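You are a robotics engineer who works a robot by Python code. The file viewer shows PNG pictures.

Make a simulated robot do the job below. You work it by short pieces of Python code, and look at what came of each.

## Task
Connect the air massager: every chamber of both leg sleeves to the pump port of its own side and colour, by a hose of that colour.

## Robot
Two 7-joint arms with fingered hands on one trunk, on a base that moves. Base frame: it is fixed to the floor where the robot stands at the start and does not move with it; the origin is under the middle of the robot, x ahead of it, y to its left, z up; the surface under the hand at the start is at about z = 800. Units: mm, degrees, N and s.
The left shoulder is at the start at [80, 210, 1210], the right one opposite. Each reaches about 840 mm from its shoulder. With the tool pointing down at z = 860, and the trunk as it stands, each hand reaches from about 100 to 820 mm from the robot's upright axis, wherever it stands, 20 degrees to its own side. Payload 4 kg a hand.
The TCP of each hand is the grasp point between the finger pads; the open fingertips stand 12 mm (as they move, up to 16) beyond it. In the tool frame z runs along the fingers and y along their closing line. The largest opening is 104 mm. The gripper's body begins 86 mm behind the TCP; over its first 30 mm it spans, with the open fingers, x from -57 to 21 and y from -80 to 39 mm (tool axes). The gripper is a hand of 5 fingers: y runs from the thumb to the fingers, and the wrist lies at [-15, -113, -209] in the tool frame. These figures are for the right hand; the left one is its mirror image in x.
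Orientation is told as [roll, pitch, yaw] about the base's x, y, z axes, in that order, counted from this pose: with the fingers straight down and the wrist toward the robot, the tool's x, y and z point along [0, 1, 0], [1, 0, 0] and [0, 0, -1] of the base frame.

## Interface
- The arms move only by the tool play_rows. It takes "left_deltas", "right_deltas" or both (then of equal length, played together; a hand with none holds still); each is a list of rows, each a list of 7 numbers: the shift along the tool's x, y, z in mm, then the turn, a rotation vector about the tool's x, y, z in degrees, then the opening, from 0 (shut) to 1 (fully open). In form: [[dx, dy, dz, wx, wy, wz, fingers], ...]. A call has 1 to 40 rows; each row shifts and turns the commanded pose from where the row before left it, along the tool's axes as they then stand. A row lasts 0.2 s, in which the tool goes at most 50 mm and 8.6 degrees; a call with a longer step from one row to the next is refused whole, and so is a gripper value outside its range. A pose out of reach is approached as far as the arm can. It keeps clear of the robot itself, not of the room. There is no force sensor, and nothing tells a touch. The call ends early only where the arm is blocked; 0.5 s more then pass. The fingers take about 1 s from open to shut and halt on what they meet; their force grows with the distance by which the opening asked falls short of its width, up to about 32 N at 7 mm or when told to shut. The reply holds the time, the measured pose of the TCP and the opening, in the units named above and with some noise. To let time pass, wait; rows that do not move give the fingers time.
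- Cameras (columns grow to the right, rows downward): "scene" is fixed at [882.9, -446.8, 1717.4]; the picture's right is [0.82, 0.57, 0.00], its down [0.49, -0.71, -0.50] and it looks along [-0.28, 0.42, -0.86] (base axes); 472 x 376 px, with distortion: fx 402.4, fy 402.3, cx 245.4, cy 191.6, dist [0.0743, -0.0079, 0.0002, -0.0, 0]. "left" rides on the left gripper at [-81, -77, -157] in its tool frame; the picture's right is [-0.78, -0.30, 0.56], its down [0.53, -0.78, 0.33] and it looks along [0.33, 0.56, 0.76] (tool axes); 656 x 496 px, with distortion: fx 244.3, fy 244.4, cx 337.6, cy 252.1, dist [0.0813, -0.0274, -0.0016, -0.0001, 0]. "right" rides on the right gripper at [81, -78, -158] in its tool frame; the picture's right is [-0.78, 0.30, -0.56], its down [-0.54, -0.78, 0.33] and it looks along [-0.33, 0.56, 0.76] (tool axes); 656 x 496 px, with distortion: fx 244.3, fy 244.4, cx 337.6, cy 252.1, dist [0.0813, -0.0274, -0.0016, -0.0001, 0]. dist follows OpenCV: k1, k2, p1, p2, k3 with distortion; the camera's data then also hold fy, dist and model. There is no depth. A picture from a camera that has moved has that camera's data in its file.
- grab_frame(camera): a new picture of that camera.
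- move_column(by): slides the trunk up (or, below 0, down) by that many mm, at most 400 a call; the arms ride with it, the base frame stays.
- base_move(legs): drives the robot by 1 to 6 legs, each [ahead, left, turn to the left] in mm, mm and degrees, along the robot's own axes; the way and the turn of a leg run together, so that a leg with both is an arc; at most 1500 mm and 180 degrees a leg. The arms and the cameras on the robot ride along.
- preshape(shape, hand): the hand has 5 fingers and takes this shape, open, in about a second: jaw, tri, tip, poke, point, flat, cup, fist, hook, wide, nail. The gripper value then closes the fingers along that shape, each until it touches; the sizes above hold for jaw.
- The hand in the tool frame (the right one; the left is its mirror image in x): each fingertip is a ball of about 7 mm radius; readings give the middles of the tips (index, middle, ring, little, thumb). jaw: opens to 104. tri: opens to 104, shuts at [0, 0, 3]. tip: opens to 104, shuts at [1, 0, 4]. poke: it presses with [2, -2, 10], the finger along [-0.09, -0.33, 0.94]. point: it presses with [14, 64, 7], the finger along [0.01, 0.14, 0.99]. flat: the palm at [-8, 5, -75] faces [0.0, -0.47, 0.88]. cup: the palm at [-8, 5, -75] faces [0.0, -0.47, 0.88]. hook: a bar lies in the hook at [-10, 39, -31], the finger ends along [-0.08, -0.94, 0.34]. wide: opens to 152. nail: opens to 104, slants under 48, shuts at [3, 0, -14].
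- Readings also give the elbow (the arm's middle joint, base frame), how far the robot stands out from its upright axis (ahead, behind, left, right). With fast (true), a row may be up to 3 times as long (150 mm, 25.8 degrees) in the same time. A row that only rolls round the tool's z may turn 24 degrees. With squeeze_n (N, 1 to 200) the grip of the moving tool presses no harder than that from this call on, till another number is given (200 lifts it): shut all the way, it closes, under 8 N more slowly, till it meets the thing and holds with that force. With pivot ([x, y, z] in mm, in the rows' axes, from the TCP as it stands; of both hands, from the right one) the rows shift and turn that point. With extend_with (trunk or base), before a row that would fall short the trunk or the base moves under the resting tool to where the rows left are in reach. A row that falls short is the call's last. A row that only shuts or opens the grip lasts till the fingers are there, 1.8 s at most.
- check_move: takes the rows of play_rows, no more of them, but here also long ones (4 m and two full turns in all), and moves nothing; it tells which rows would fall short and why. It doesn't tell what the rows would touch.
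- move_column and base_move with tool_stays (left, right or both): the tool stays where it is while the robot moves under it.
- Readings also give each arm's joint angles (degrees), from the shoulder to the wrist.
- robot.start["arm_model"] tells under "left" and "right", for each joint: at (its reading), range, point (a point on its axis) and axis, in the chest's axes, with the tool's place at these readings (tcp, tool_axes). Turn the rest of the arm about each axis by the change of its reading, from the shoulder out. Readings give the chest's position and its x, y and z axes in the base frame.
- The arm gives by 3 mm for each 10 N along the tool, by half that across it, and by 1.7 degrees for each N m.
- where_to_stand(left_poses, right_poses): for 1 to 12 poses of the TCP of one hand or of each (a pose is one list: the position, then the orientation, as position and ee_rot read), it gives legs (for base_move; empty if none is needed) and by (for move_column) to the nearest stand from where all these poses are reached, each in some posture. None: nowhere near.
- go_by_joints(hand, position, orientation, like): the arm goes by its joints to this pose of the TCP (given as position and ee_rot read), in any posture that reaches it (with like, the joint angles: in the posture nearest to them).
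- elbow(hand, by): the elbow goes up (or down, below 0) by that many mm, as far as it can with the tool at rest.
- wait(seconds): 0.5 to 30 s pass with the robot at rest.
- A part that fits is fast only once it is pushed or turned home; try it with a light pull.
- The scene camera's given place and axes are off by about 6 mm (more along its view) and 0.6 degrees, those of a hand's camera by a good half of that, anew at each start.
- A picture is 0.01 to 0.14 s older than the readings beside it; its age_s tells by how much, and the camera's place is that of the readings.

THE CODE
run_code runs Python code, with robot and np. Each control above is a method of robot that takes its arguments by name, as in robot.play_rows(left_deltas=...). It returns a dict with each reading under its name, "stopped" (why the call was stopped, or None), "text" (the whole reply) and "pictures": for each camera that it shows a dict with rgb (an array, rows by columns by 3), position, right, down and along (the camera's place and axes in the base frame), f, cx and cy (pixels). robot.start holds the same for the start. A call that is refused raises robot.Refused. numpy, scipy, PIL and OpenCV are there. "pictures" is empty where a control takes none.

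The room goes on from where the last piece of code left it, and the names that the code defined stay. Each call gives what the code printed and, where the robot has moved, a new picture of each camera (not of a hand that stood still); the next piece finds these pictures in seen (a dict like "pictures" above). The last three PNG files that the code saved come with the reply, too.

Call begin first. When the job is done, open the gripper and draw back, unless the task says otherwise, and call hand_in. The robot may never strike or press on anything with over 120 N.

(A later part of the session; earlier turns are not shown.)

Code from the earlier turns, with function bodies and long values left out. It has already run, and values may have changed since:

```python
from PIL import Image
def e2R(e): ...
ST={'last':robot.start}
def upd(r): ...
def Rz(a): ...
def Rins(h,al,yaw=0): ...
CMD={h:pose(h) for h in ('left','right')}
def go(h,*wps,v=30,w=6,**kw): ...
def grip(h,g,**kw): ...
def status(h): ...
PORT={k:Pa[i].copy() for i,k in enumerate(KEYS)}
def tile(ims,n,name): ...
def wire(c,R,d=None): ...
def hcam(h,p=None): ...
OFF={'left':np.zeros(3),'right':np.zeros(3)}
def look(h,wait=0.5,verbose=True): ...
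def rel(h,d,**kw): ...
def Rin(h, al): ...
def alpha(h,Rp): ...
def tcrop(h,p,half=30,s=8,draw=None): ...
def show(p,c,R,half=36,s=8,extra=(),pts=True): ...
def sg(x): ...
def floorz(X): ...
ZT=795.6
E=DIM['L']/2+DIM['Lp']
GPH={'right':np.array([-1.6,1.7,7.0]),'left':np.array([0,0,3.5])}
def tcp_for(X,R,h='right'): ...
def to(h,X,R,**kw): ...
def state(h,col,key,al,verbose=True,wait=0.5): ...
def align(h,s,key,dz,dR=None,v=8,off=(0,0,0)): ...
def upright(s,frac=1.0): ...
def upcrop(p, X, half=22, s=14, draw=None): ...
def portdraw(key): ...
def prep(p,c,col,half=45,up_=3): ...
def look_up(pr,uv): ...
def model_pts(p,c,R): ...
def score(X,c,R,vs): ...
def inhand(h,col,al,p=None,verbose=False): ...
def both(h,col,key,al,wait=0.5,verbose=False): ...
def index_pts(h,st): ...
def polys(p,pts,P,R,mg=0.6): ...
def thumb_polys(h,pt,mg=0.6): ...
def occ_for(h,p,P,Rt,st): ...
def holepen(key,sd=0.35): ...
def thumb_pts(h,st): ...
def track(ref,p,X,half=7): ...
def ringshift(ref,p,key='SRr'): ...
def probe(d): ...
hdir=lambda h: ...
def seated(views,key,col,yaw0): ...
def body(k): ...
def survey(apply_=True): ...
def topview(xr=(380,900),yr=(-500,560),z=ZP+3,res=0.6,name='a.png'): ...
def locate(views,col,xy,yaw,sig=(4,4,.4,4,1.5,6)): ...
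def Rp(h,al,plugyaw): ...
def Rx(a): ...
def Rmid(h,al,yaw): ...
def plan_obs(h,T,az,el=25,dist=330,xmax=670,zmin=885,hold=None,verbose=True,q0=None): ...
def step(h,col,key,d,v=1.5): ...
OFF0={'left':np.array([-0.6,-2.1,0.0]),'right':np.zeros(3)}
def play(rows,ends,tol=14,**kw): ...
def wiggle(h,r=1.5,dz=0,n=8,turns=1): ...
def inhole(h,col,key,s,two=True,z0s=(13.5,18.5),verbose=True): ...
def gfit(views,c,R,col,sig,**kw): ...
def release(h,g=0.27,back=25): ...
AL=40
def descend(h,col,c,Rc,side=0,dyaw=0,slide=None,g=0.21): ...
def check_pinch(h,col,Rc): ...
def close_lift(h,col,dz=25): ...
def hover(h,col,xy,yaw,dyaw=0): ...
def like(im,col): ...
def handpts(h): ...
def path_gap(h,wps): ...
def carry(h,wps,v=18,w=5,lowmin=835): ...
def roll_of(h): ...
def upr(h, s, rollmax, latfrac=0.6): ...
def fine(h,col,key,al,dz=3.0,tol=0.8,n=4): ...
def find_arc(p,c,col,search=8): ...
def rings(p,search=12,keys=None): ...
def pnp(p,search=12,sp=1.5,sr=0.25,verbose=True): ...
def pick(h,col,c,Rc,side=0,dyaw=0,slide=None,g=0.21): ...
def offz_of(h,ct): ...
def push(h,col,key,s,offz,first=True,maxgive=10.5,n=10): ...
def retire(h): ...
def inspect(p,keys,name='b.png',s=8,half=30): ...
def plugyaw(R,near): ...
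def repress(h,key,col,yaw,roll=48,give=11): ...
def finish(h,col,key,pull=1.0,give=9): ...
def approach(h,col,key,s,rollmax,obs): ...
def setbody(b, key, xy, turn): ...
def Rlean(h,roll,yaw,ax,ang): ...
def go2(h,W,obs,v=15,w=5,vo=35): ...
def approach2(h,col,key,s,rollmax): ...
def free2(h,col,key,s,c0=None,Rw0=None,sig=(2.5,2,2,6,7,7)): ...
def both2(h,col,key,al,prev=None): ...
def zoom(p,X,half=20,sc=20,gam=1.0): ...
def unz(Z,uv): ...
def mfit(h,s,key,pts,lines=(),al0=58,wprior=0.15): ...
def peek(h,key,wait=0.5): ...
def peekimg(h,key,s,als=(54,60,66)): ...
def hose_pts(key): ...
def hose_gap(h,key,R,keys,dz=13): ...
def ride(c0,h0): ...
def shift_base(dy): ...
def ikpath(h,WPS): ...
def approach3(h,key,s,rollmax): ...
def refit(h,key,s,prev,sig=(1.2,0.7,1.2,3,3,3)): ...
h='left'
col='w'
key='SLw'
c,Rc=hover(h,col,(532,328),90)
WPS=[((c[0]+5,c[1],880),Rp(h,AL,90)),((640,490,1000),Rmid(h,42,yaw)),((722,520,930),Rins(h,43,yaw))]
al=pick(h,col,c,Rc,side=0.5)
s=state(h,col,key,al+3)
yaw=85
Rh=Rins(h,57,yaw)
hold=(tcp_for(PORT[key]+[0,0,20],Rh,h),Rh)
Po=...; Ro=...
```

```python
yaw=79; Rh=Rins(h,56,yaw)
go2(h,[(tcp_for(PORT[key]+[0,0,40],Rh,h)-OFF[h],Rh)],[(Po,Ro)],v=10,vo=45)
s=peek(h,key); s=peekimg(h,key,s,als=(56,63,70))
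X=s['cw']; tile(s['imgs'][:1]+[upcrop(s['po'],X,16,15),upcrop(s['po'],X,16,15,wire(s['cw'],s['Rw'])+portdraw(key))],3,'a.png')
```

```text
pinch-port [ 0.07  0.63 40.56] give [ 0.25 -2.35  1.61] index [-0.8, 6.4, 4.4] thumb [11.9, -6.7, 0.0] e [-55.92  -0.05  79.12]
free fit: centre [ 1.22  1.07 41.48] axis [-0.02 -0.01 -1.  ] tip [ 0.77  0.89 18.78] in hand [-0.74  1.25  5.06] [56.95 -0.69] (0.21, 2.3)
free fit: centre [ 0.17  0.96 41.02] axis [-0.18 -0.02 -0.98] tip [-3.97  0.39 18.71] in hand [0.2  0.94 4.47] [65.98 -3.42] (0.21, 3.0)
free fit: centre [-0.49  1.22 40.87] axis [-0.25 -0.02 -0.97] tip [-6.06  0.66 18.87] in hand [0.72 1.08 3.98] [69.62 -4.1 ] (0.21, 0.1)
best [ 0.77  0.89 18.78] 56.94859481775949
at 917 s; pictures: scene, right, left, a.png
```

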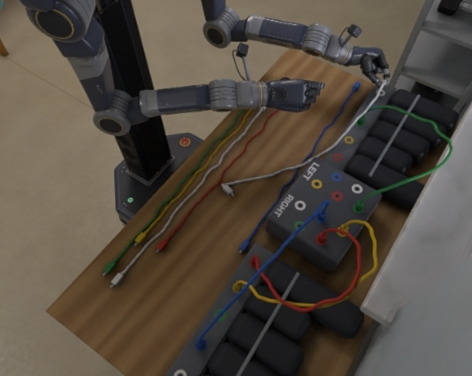

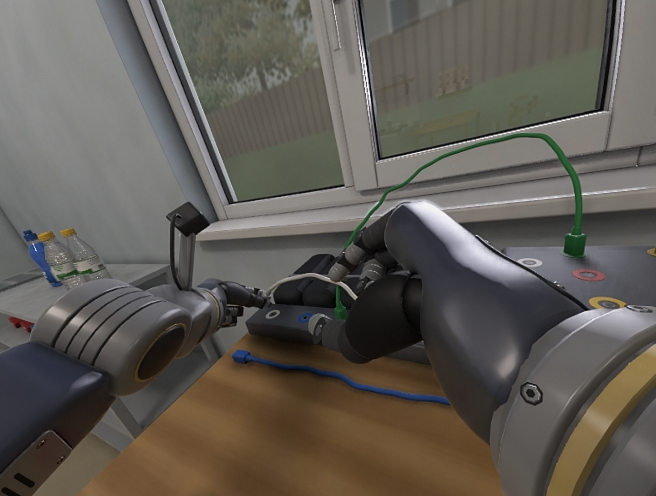

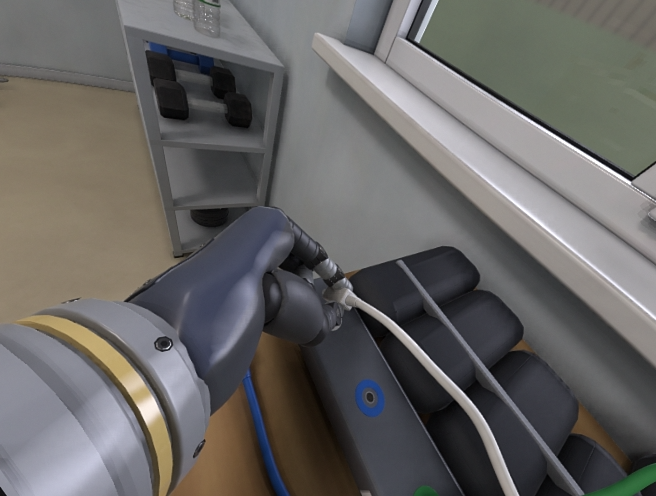

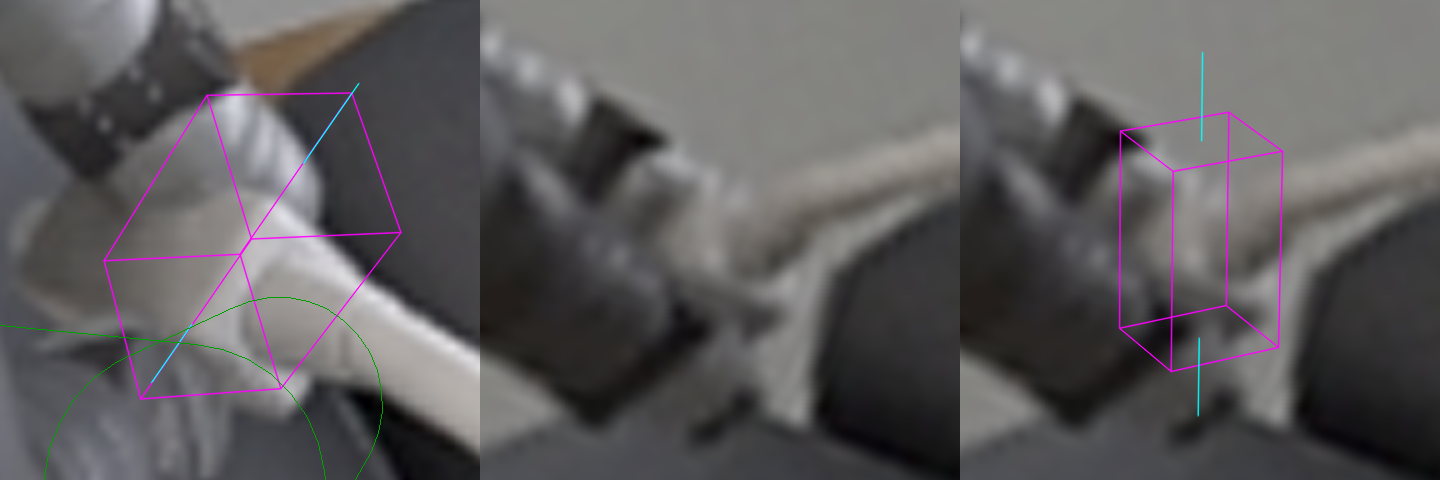

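```python
Rd=Rins(h,35,70); Wr=[([590,130,1020],Rins('right',50,-5))]
W=[(tcp_for([680,500,862],Rins(h,50,76),h),Rins(h,50,76)),(tcp_for([615,490,835],Rd,h),Rd)]
print(path_gap('right',Wr),path_gap(h,W))
go2(h,W,Wr,v=14,vo=45)
f=ST['last'][h+'_fingertips']; print(f[0],f[4]); status(h)
p=look(h,wait=0); Image.fromarray(tcrop(h,p,30,8)).save('a.png')
```

```text
(91, 950) (104, 878)
[-1.7, 4.1, 2.9] [13.4, -7.1, -0.9]
left [615.4 485.4 841.2] [-35.1   0.1  69.9] w 4.6 q [ 19.7   0.7  -8.8 104.1 -18.6 -59.   73.9] el [169.6 369.6 907.5] err [ 2.68 -4.79  2.01] [-0.13 -0.06 -0.1 ]
pnp left SLb SLw SLg~ shift [-0.33 -0.52 -0.95] rot [-0.07 -0.06  0.04] rms 0.04
left true tcp [614.55 484.62 840.91] [-35.02   0.13  69.91] off [ 1.83 -5.57  1.71]
at 919 s; pictures: scene, right, left, a.png
```

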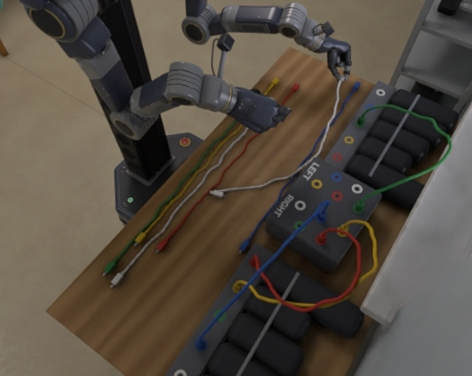

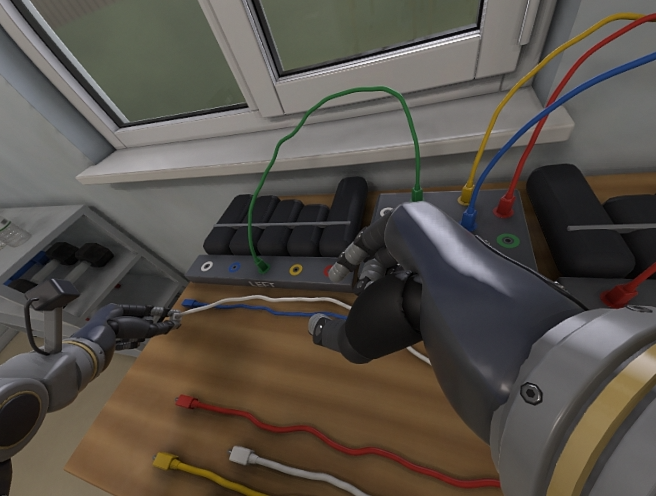

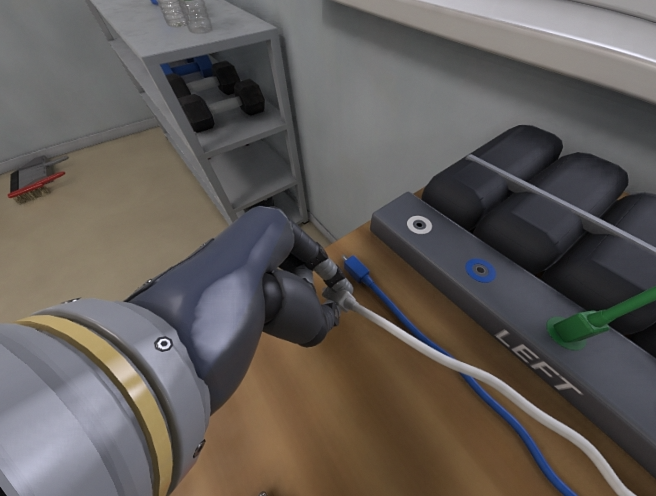

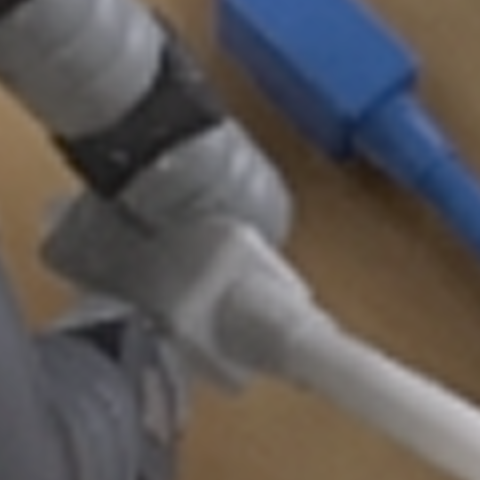

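```python
to(h,[605,480,ZT+17],Rd,v=8)
grip(h,0.27); upd(robot.wait(seconds=0.5))
rel(h,-30*hdir(h)+[0,0,2],v=8); rel(h,-10*hdir(h)+[0,0,70],v=15)
go(h,([520,560,1010],Rins(h,25,20)),v=30,w=7)
p=topview()
```

```text
at 927 s; pictures: scene, left, a.png
```

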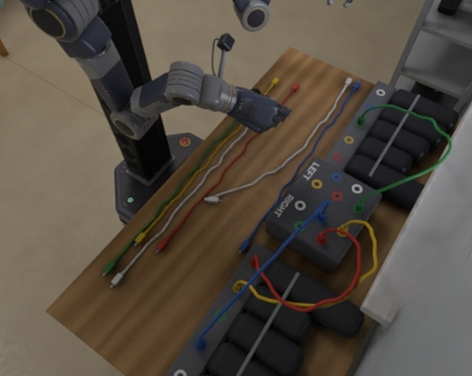

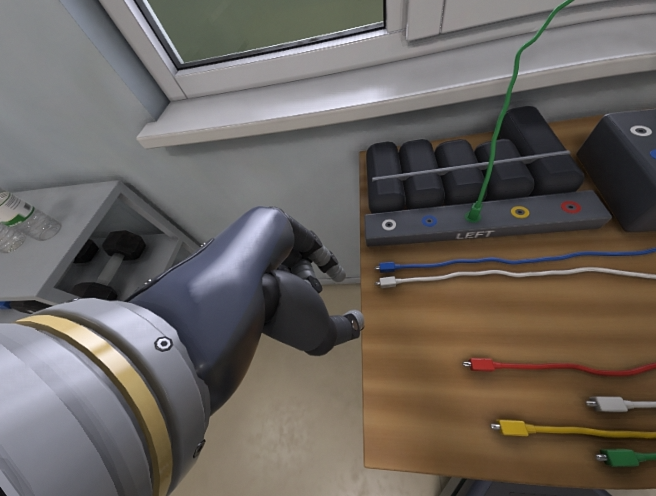

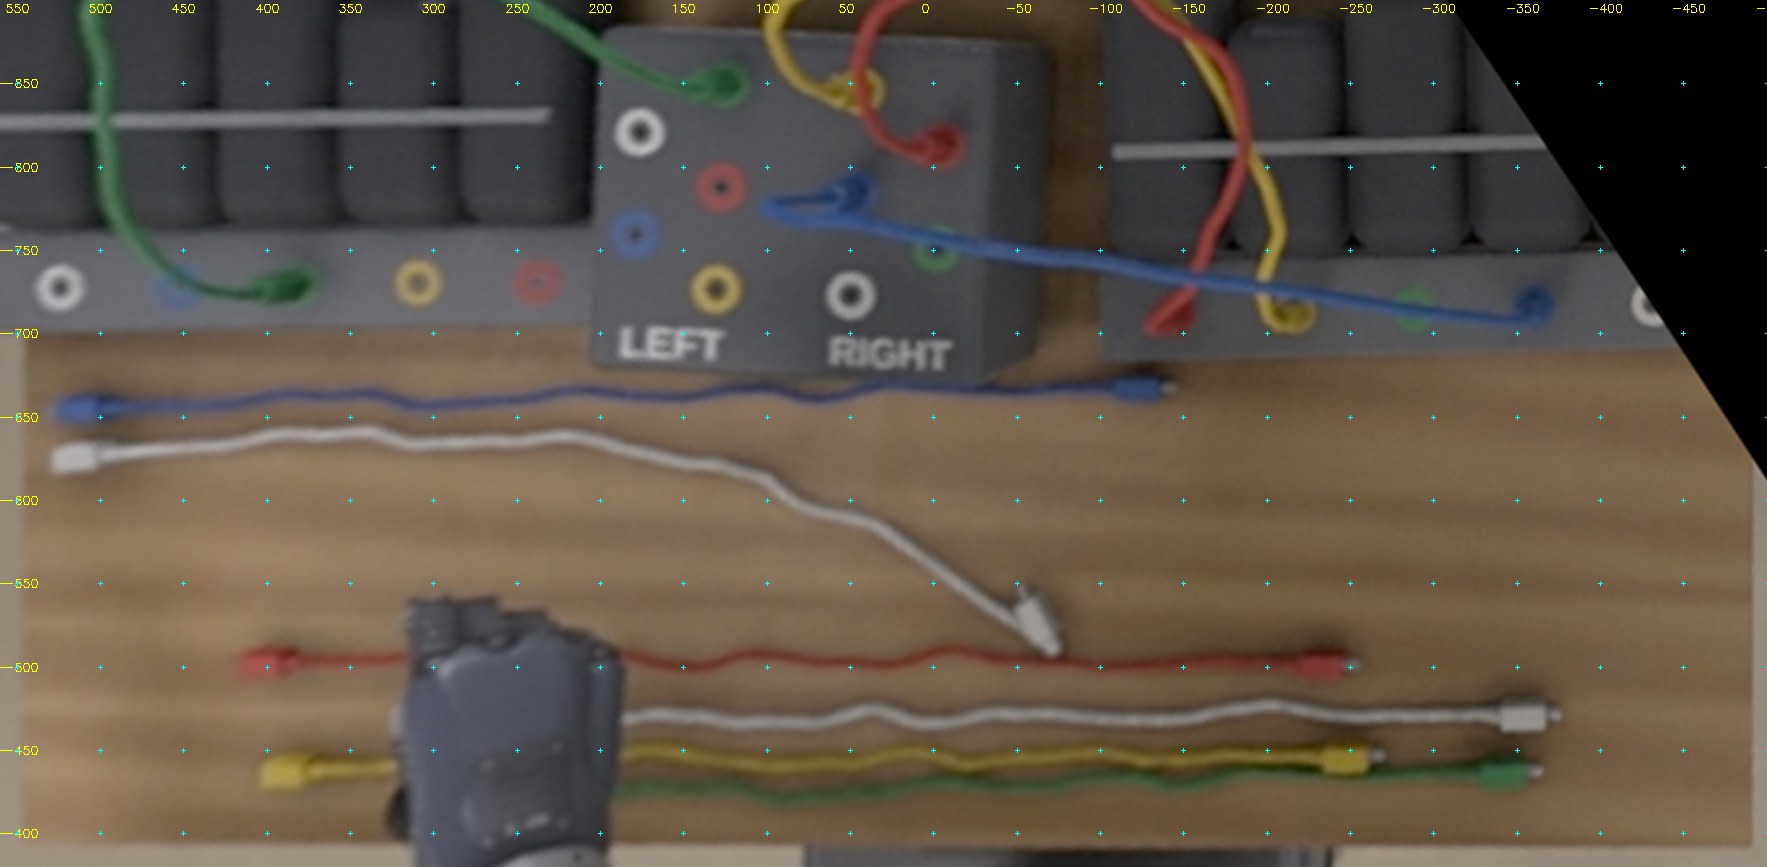

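```python
c,Rc=hover(h,col,(625,515),95)
```

```text
pnp left SLb SLw shift [ 0.93 -3.13 -1.96] rot [0.34 0.13 0.09] rms 0.01
left true tcp [621.66 523.01 877.79] [49.42  0.02  4.62] off [ 1.77 -9.86 -1.54]
left [621.3 526.7 880.2] [49.6 -0.1  4.9] w 21.3 q [ 23.7  16.1 -30.   94.2 -40.6 -74.1  -5.8] el [241.6 407.2 914.1] err [ 1.41 -6.17  0.88] [-0.39 -0.13 -0.1 ]
plug [626.43 513.65 802.26] yaw 94.4 roll 1.7 pitch 0.1 (0.66, 0.0)
at 931 s; pictures: scene, left, a.png
```

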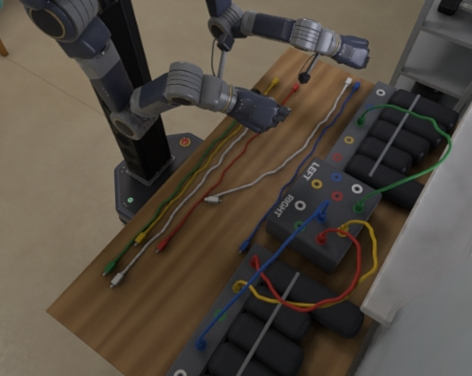

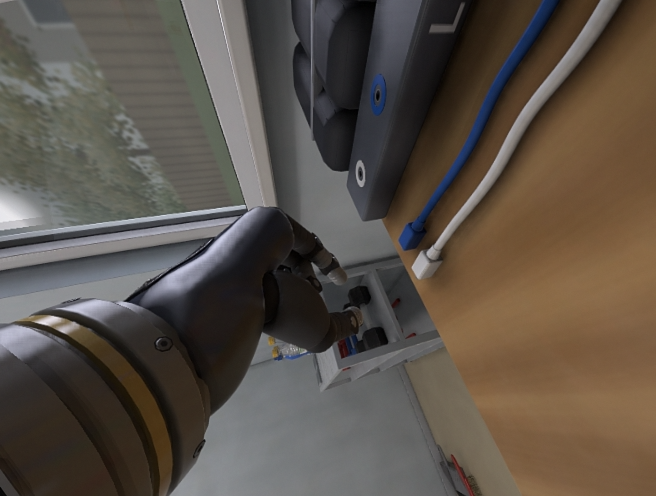

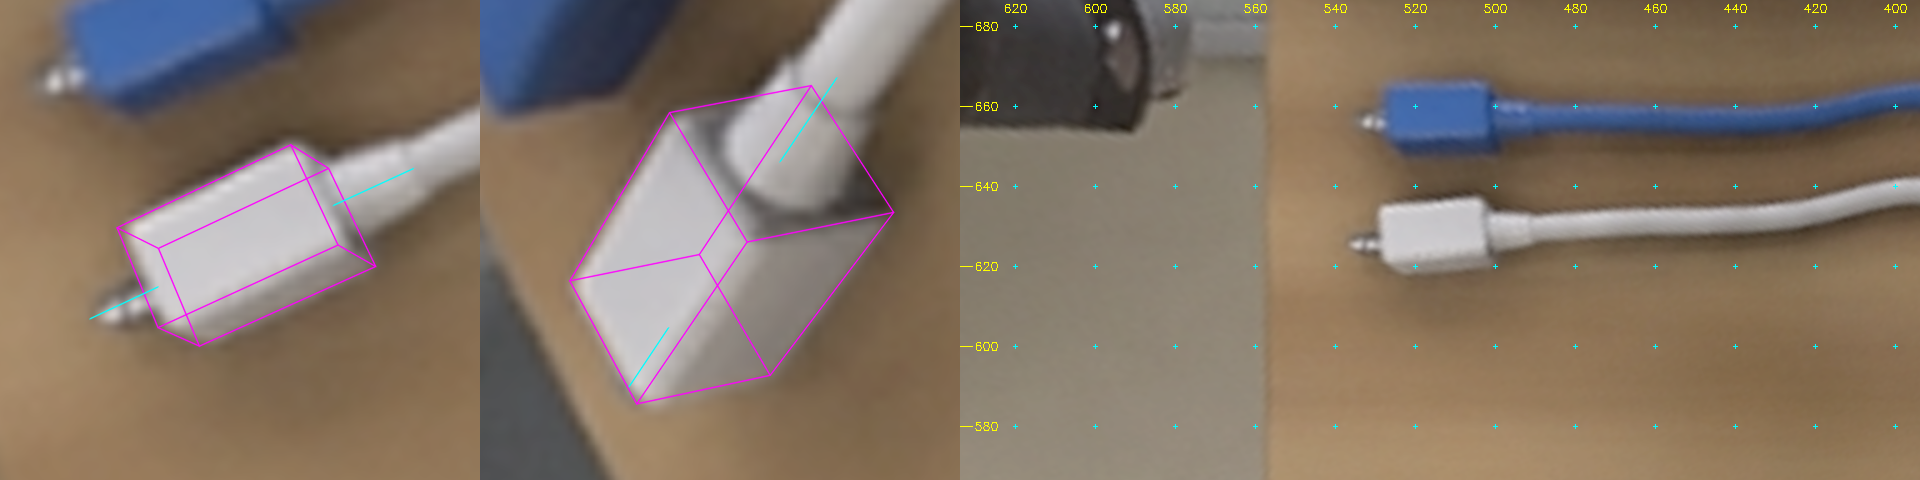

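```python
def rebase(h,d):
    d=np.array(d,float); CMD[h]=(CMD[h][0]+d,CMD[h][1]); OFF[h]=OFF[h]-d; OFF0[h]=OFF0[h]-d
rebase('left',[1,-5,0])
SQ={'n':18}
def close_lift(h,col,dz=25):
    grip(h,0,squeeze_n=8); grip(h,0,squeeze_n=SQ['n']); upd(robot.wait(seconds=0.5))
    rel(h,[0,0,dz],v=6); upd(robot.wait(seconds=0.5)); p=hcam(h); f=ST['last'][h+'_fingertips']
    ct,Rpt,pt=inhand(h,col,AL+2,p); print('held',ct-GPH[h],np.array(alpha(h,Rpt)),ST['gs'],f[0],f[4]); ST['img2']=show(pt,ct,Rpt,30,8); return alpha(h,Rpt)[0]
yaw=78
Rh=Rins(h,46,yaw); hold=(tcp_for(PORT[key]+[0,0,20],Rh,h),Rh)
Po,Ro=plan_obs('right',PORT[key]+[0,0,12],az=-118,el=24,dist=380,xmax=640,zmin=950,hold=hold,q0=np.array([-13,7,-16,98,32,-22,20.]))
WPS=[((620,495,880),Rp(h,AL,94)),((615,440,995),Rmid(h,42,yaw)),((685,440,915),Rins(h,48,yaw))]
assert ikpath(h,WPS)
go('right',([580,60,1030],Rins('right',55,-3)),v=30)
al=pick(h,col,c,Rc,side=-2.5); status(h)
```

```text
obs right [609. 260. 967.] [ 59. -27.  -6.] q [-13.   6. -15.  98.  28. -21.  24.] cost 12.2 dist 473 az -129 el 28 gap 59 low 948
(620, 495, 880) [-13.  14.   8.  94. -49. -72.  -9.] 0.0 43.1
(615, 440, 995) [ -41.   -3.   22.   89. -122.  -67.   97.] 0.0 42.2
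(685, 440, 915) [-42.  16.  48. 101. -36. -58.  87.] 0.0 46.1
plug from pinch (along, across, up) [ 1.25 -1.67 -4.24] (0.36, 0.0) err [-0.44 -2.03  5.44] [-0.12 -1.11  0.  ]
plug from pinch (along, across, up) [ 3.28 -0.96 -0.53] (0.39, 0.0) err [ 1.63 -1.42  3.58] [ 0.13 -0.39 -0.2 ]
held [ 1.38 -0.1   3.6 ] [35.38  7.45] (0.39, 0.0) [-0.4, 12.8, 2.7] [-1.4, -10.8, 2.1]
left [621.4 508.8 830.8] [49.9 -0.2  4.4] w 13.5 q [ 21.6  13.1 -30.8  87.4 -45.4 -68.9   2.5] el [228.4 400.8 911.7] err [-1.07 -1.62 -0.02] [-0.08 -0.21  0.  ]
at 942 s; pictures: scene, right, left, a.png
```

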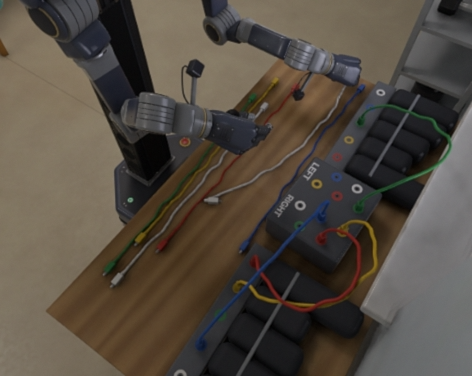

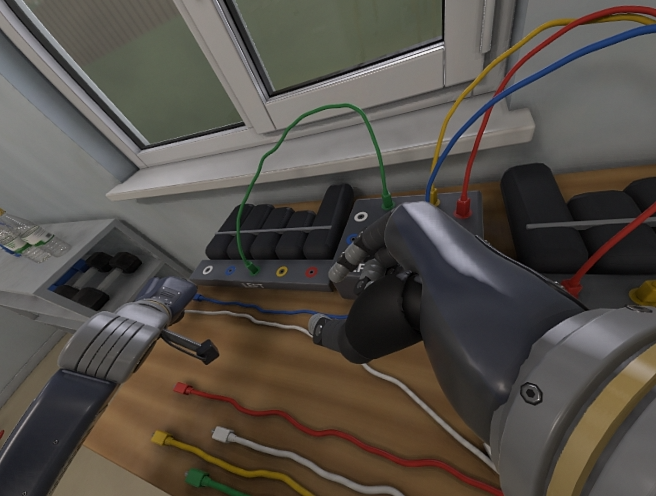

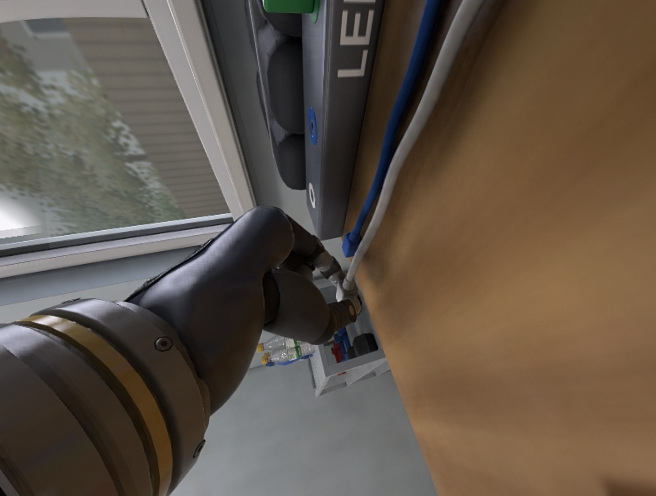

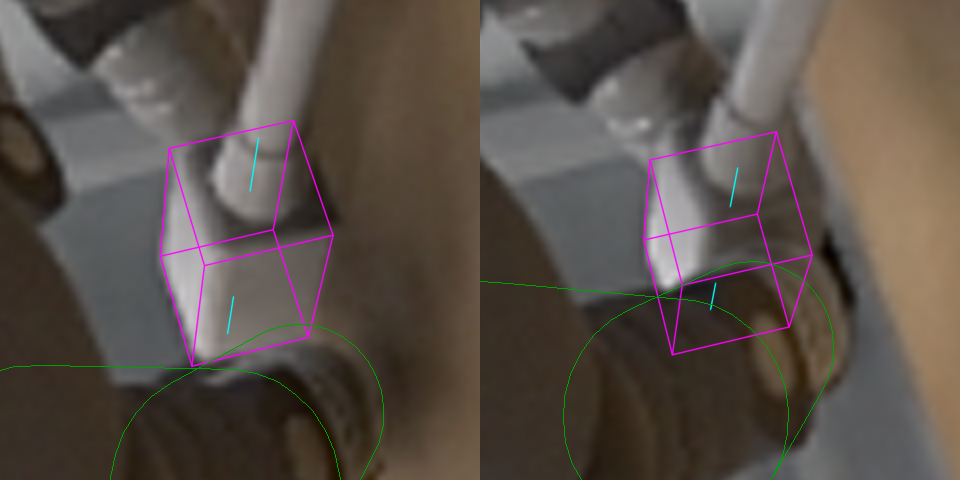

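```python
WPS[0]=(WPS[0][0],CMD[h][1])
carry(h,WPS,v=24,w=7); f=ST['last'][h+'_fingertips']; print(f[0],f[4]); i0=tcrop(h,hcam(h),24,10)
Rh=Rins(h,46,yaw)
go2(h,[(tcp_for(PORT[key]+[-3,0,42],Rh,h)-[1,-1,1],Rh)],[(Po,Ro)],v=7,vo=28)
s=peek(h,key); s=peekimg(h,key,s,als=(34,42,50))
X=s['cw']; tile([i0]+s['imgs'][:1]+[upcrop(s['po'],X,16,15),upcrop(s['po'],X,16,15,wire(s['cw'],s['Rw'])+portdraw(key))],4,'a.png')
```

```text
path gap, low 153 851
left [681.2 439.1 918.8] [-48.7   0.2  78.1] w 12.1 q [ 20.3  12.4 -25.4 101.7 -30.7 -66.6 102.4] el [226.8 395.8 914.4] err [-0.65 -0.96  0.21] [-0.34 -0.64  0.1 ]
[-1.1, 11.8, 3.9] [0.3, -12.0, 1.8]
pinch-port [-4.62 -0.48 42.1 ] give [-0.81 -3.47  1.07] index [-1.1, 11.8, 3.9] thumb [0.3, -12.0, 1.8] e [-46.1    0.21  77.88]
free fit: centre [-4.84 -1.29 41.43] axis [ 0.23  0.04 -0.97] tip [ 0.27 -0.35 19.33] in hand [ 1.13 -0.24  5.13] [33.84  5.26] (0.18, 0.1)
free fit: centre [-1.47 -2.14 42.95] axis [ 0.08  0.02 -1.  ] tip [ 0.42 -1.71 20.33] in hand [-2.38 -0.37  6.58] [41.66  2.28] (0.17, 0.6)
free fit: centre [-2.25 -1.78 43.42] axis [-0.11  0.06 -0.99] tip [-4.71 -0.5  20.89] in hand [-2.14 -0.18  5.65] [52.85  2.05] (0.18, 0.0)
best [-4.71 -0.5  20.89] 52.854095142435455
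at 954 s; pictures: scene, right, left, a.png
```

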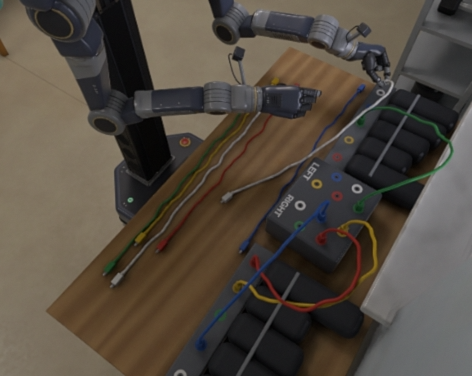

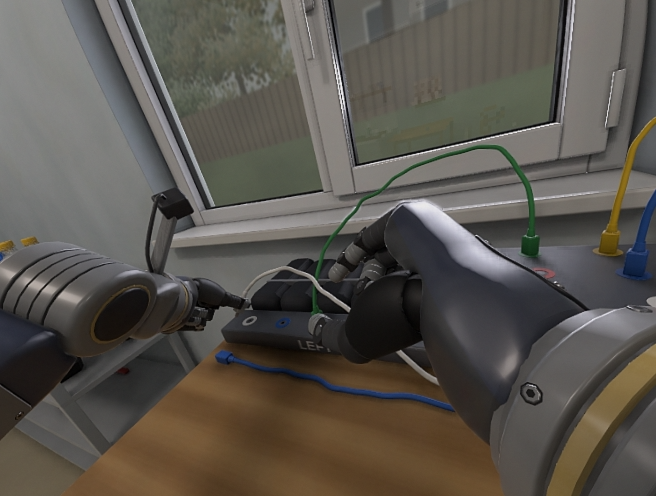

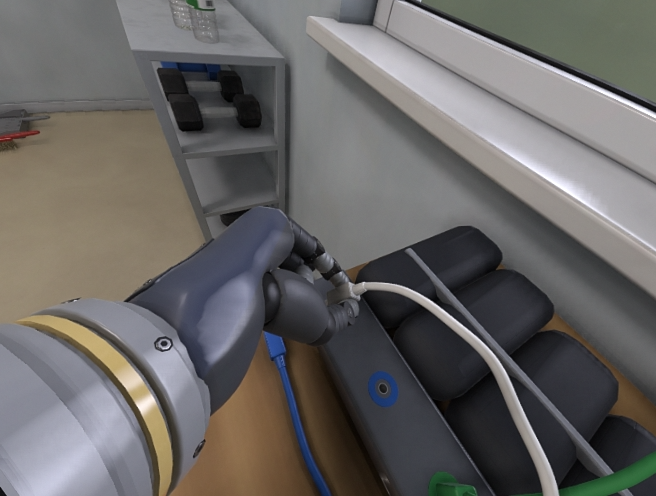

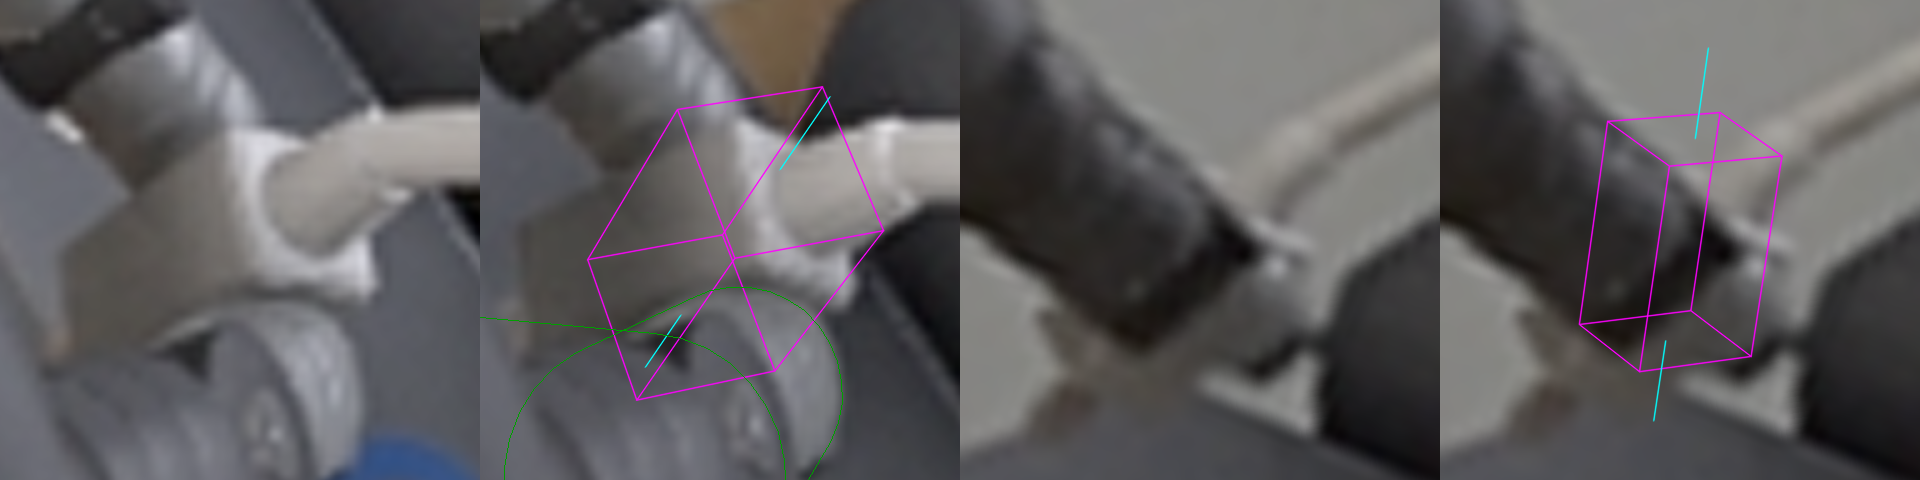

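```python
X=s['P']+s['Rt']@GPH[h]
za,Za=zoom(s['p'],X,24,16); zb,Zb=zoom(s['po'],X-[0,0,12],24,16)
Image.fromarray(np.hstack([za,zb])).save('b.png')
ims=[]
for a0,b0 in ((75,0),(90,0),(80,12),(100,0)):
    Rp_=Rin(h,a0)@Rz(b0)
    c2,R2,im=free2(h,col,key,s,X,s['Rt']@Rp_,sig=(2,1,2,6,6,6)); ims+=[im[0],upcrop(s['po'],X,16,15,wire(c2,R2))]
tile(ims,4,'a.png')
```

```text
free fit: centre [-5.01 -0.35 40.01] axis [-0.56  0.24 -0.79] tip [-17.81   5.17  22.09] in hand [2.4  0.65 5.85] [83.46  7.02] (0.23, 0.0)
free fit: centre [-6.27 -0.45 40.57] axis [-0.66  0.21 -0.72] tip [-21.19   4.29  24.13] in hand [2.83 0.28 4.59] [89.57  3.97] (0.24, 2.1)
free fit: centre [-4.72 -0.23 40.71] axis [-0.52  0.34 -0.78] tip [-16.49   7.51  22.91] in hand [1.71 0.82 5.56] [82.56 13.14] (0.24, 0.0)
free fit: centre [-6.24 -1.24 43.23] axis [-0.76  0.27 -0.59] tip [-23.57   4.86  29.9 ] in hand [ 0.78 -0.49  2.89] [99.94  6.  ] (0.24, 1.1)
at 954 s; pictures: b.png, a.png
```

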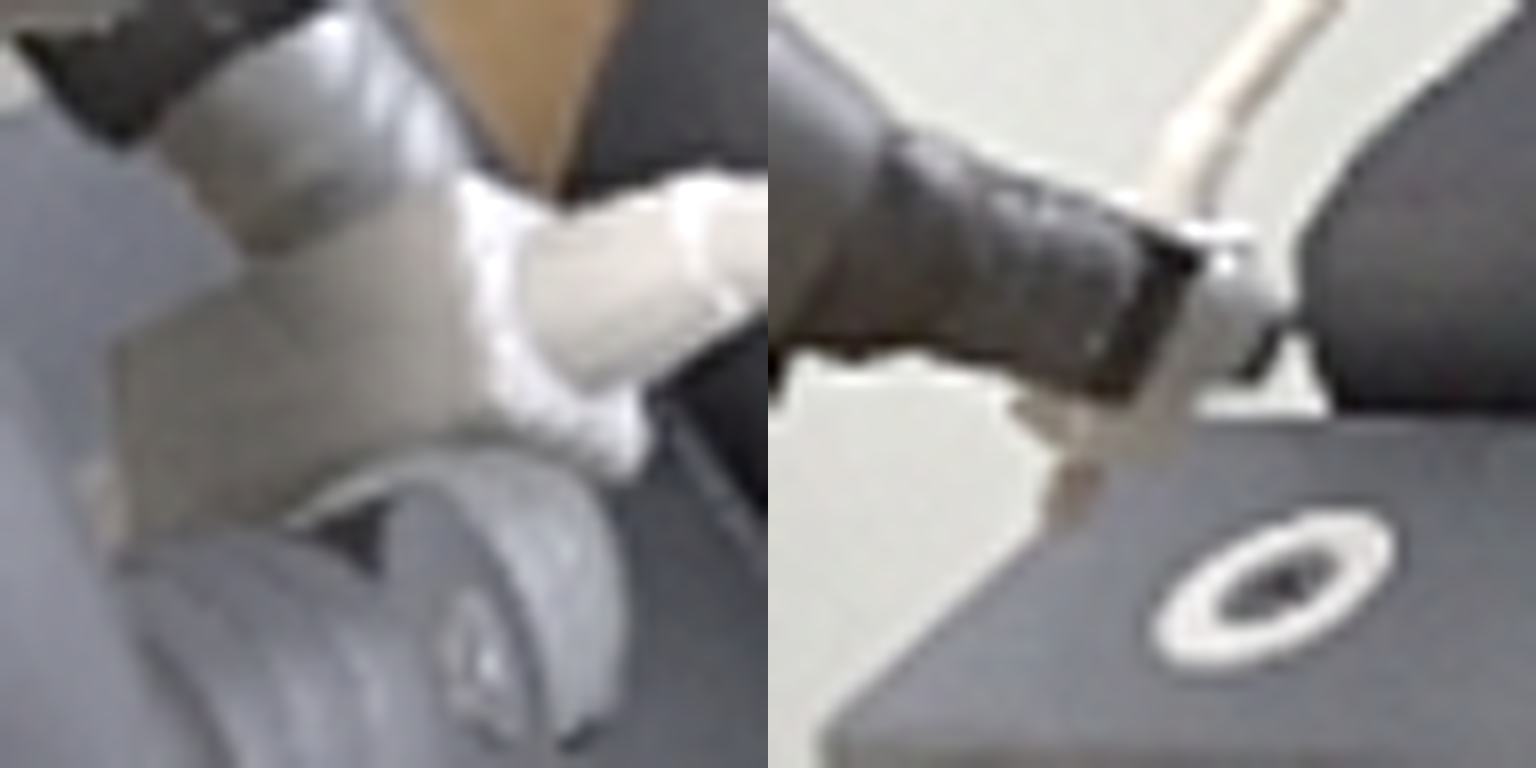

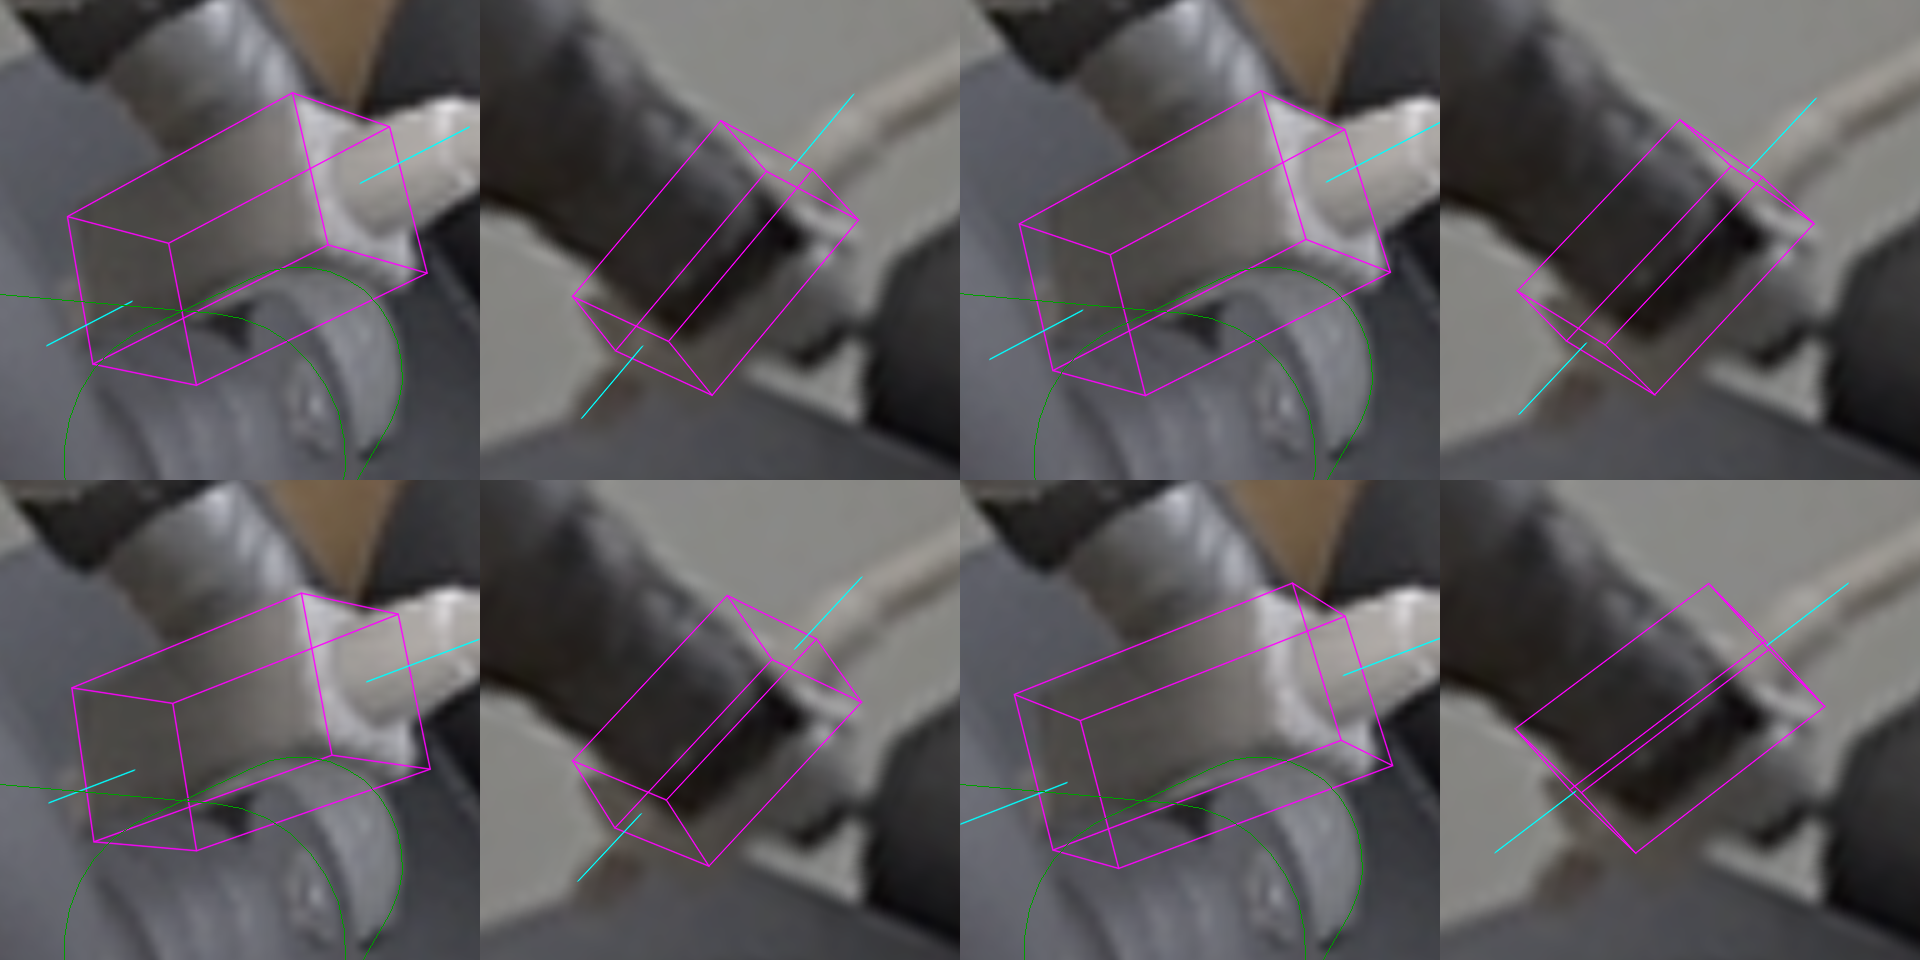

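```python
def setpose(h,key,s,c,R):
    s['cw'],s['Rw']=c,R; s['d']=c+E*R[:,0]-PORT[key]; s['ct']=s['Rt'].T@(c-s['P']); s['Rpt']=s['Rt'].T@R; s['al']=alpha(h,s['Rpt'])[0]; return s
def multifit(h,key,s,starts,sig=(2,1,2,5,5,5),half=16):
    X=s['P']+s['Rt']@GPH[h]; res=[]
    for a0,b0 in starts:
        c2,R2,im=free2(h,key[2],key,s,X,s['Rt']@Rin(h,a0)@Rz(b0),sig=sig); res.append((ST['sc'],c2,R2,im))
    res.sort(key=lambda r:-r[0]); sc,c2,R2,im=res[0]; setpose(h,key,s,c2,R2); s['imgs']=im; s['res']=res
    print('best tip',s['d'],'al',s['al'],[round(float(r[0]),3) for r in res]); tile(im,3,'a.png'); return s
Rp_=s['Rt']@Rin(h,83)@Rz(8); s=setpose(h,key,s,PORT[key]+[-4.9,-0.3,40.1],Rp_); print(s['d'])
align(h,s,key,5,upr(h,s,58,latfrac=0.6),v=10)
s=peek(h,key); s=multifit(h,key,s,[(80,5),(88,8),(96,8)])
```

```text
[-17.45   5.56  22.11]
pinch-port [ 8.98 -2.81 26.2 ] give [-0.66 -2.91 -0.36] index [-1.1, 11.8, 3.9] thumb [0.3, -12.0, 1.8] e [-58.26   4.53  77.26]
free fit: centre [ 9.33 -2.3  23.32] axis [-0.4   0.21 -0.89] tip [0.25 2.51 3.08] in hand [2.88 1.4  6.38] [84.68 10.89] (0.33, 0.1)
free fit: centre [ 9.01 -2.52 24.01] axis [-0.55  0.23 -0.8 ] tip [-3.57  2.78  5.88] in hand [2.45 1.07 5.81] [95.18  9.67] (0.36, 0.0)
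free fit: centre [ 8.73 -2.49 24.14] axis [-0.58  0.23 -0.78] tip [-4.44  2.8   6.43] in hand [2.49 1.02 5.5 ] [96.98  9.25] (0.37, 0.0)
best tip [-4.44  2.8   6.43] al 96.97822142790866 [0.373, 0.371, 0.352]
at 958 s; pictures: scene, left, a.png
```

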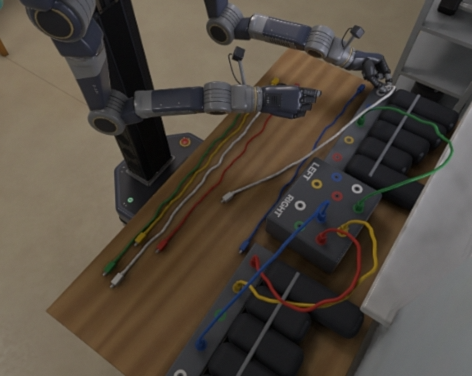

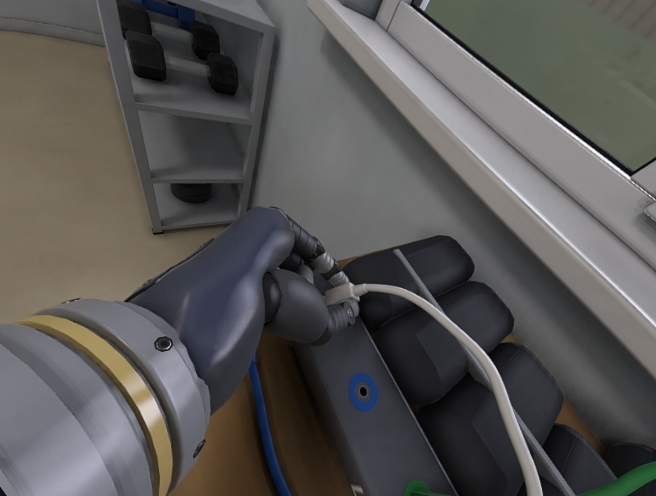

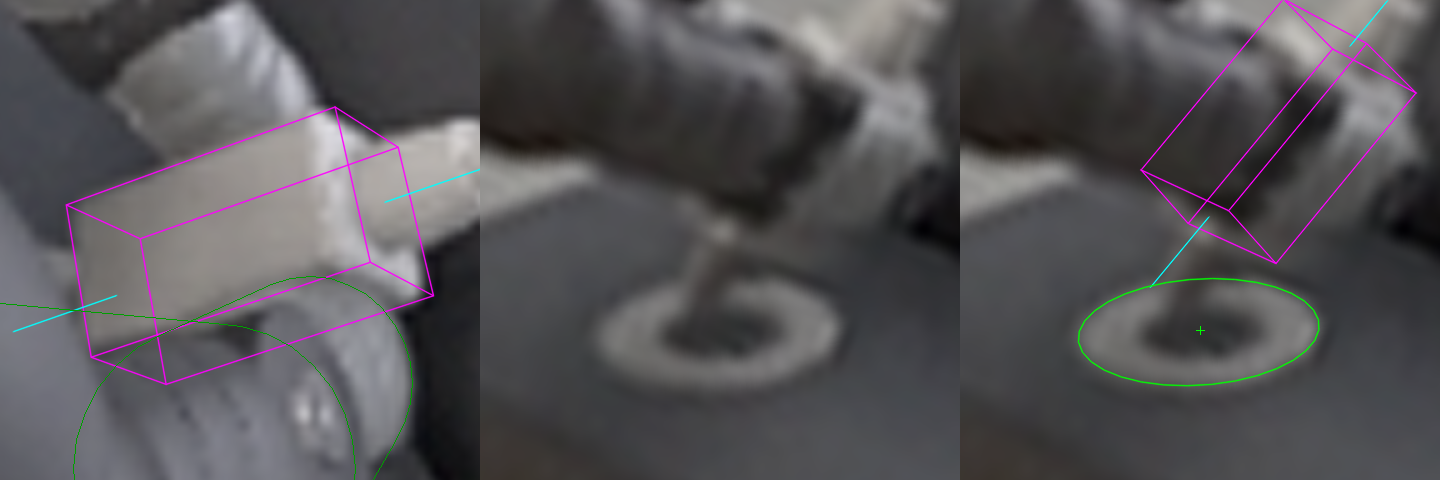

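```python
OFF0[h]=s['P']-CMD[h][0]
rel(h,[2.2,-2.6,-1],v=4); rel(h,[0,0,-4.5],v=3)
s=peek(h,key); X=PORT[key]+[0,0,10]
def raw(h,key,s,name='a.png'):
    X=PORT[key]+[0,0,10]; tile([tcrop(h,s['p'],24,10),upcrop(s['po'],X,16,15),upcrop(s['po'],X,16,15,portdraw(key))],3,name)
raw(h,key,s)
```

```text
pinch-port [ 9.88 -5.54 22.37] give [-1.3  -0.12  1.67] index [-1.1, 10.4, 3.4] thumb [0.2, -12.8, 3.9] e [-58.27   4.6   77.23]
at 962 s; pictures: scene, left, a.png
```

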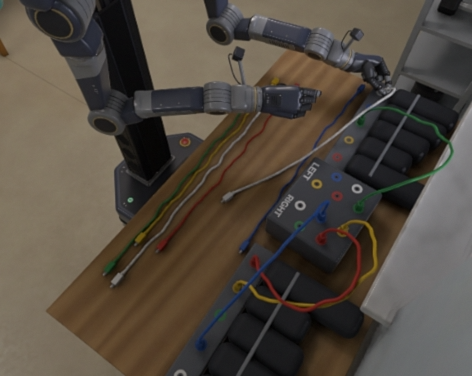

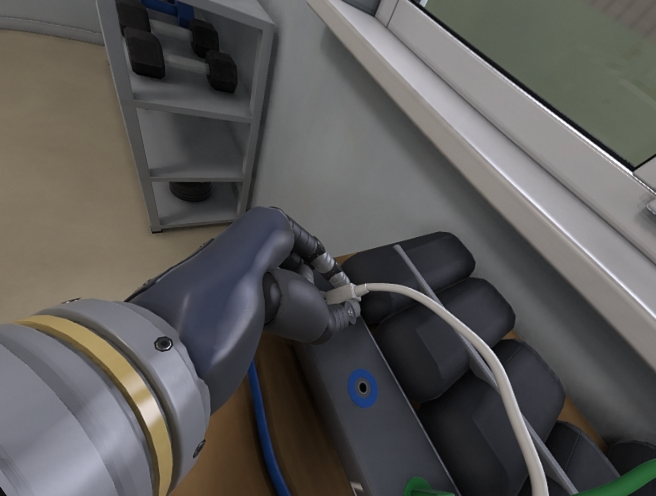

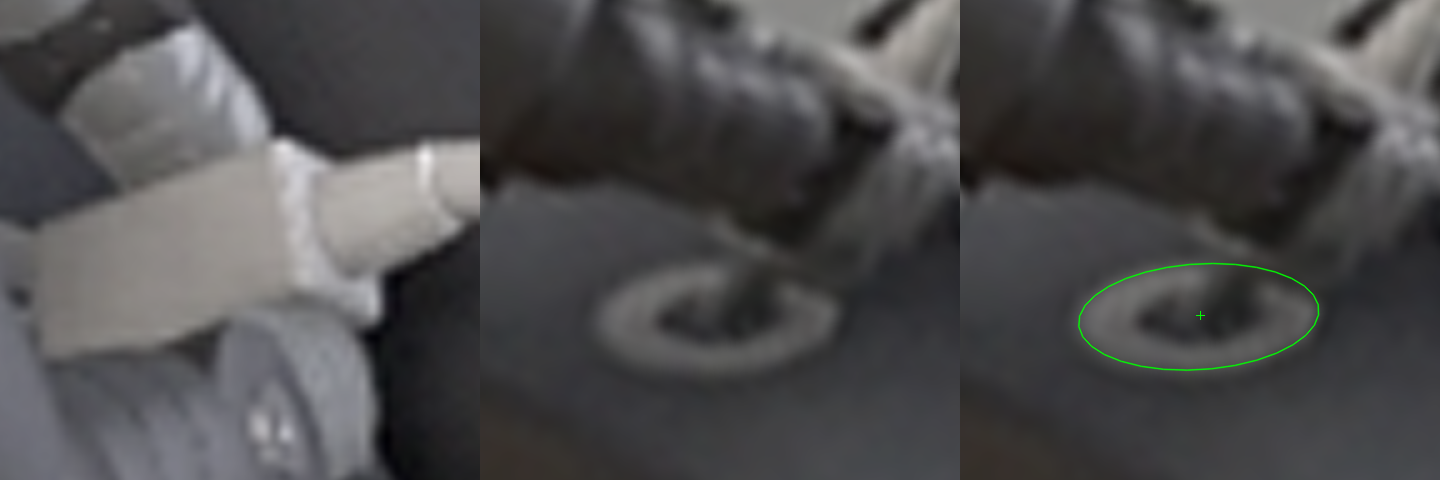

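```python
grip(h,0,squeeze_n=9)
rel(h,[-3.2,1.6,-1.0],v=2)
s=peek(h,key); i1=[tcrop(h,s['p'],24,10),upcrop(s['po'],X,16,15)]
rel(h,[-3.0,1.5,0.3],v=2)
s=peek(h,key); i2=[tcrop(h,s['p'],24,10),upcrop(s['po'],X,16,15)]
tile(i1+i2,4,'a.png')
```

```text
pinch-port [ 8.39 -4.81 22.26] give [ 0.4  -0.99  2.55] index [-1.1, 10.4, 3.4] thumb [-0.9, -12.6, 3.7] e [-58.44   4.49  77.1 ]
pinch-port [ 3.86 -3.48 20.36] give [-1.12 -1.17  0.36] index [-0.8, 10.3, 1.4] thumb [0.3, -12.8, 2.9] e [-58.25   4.64  77.31]
at 965 s; pictures: scene, left, a.png
```

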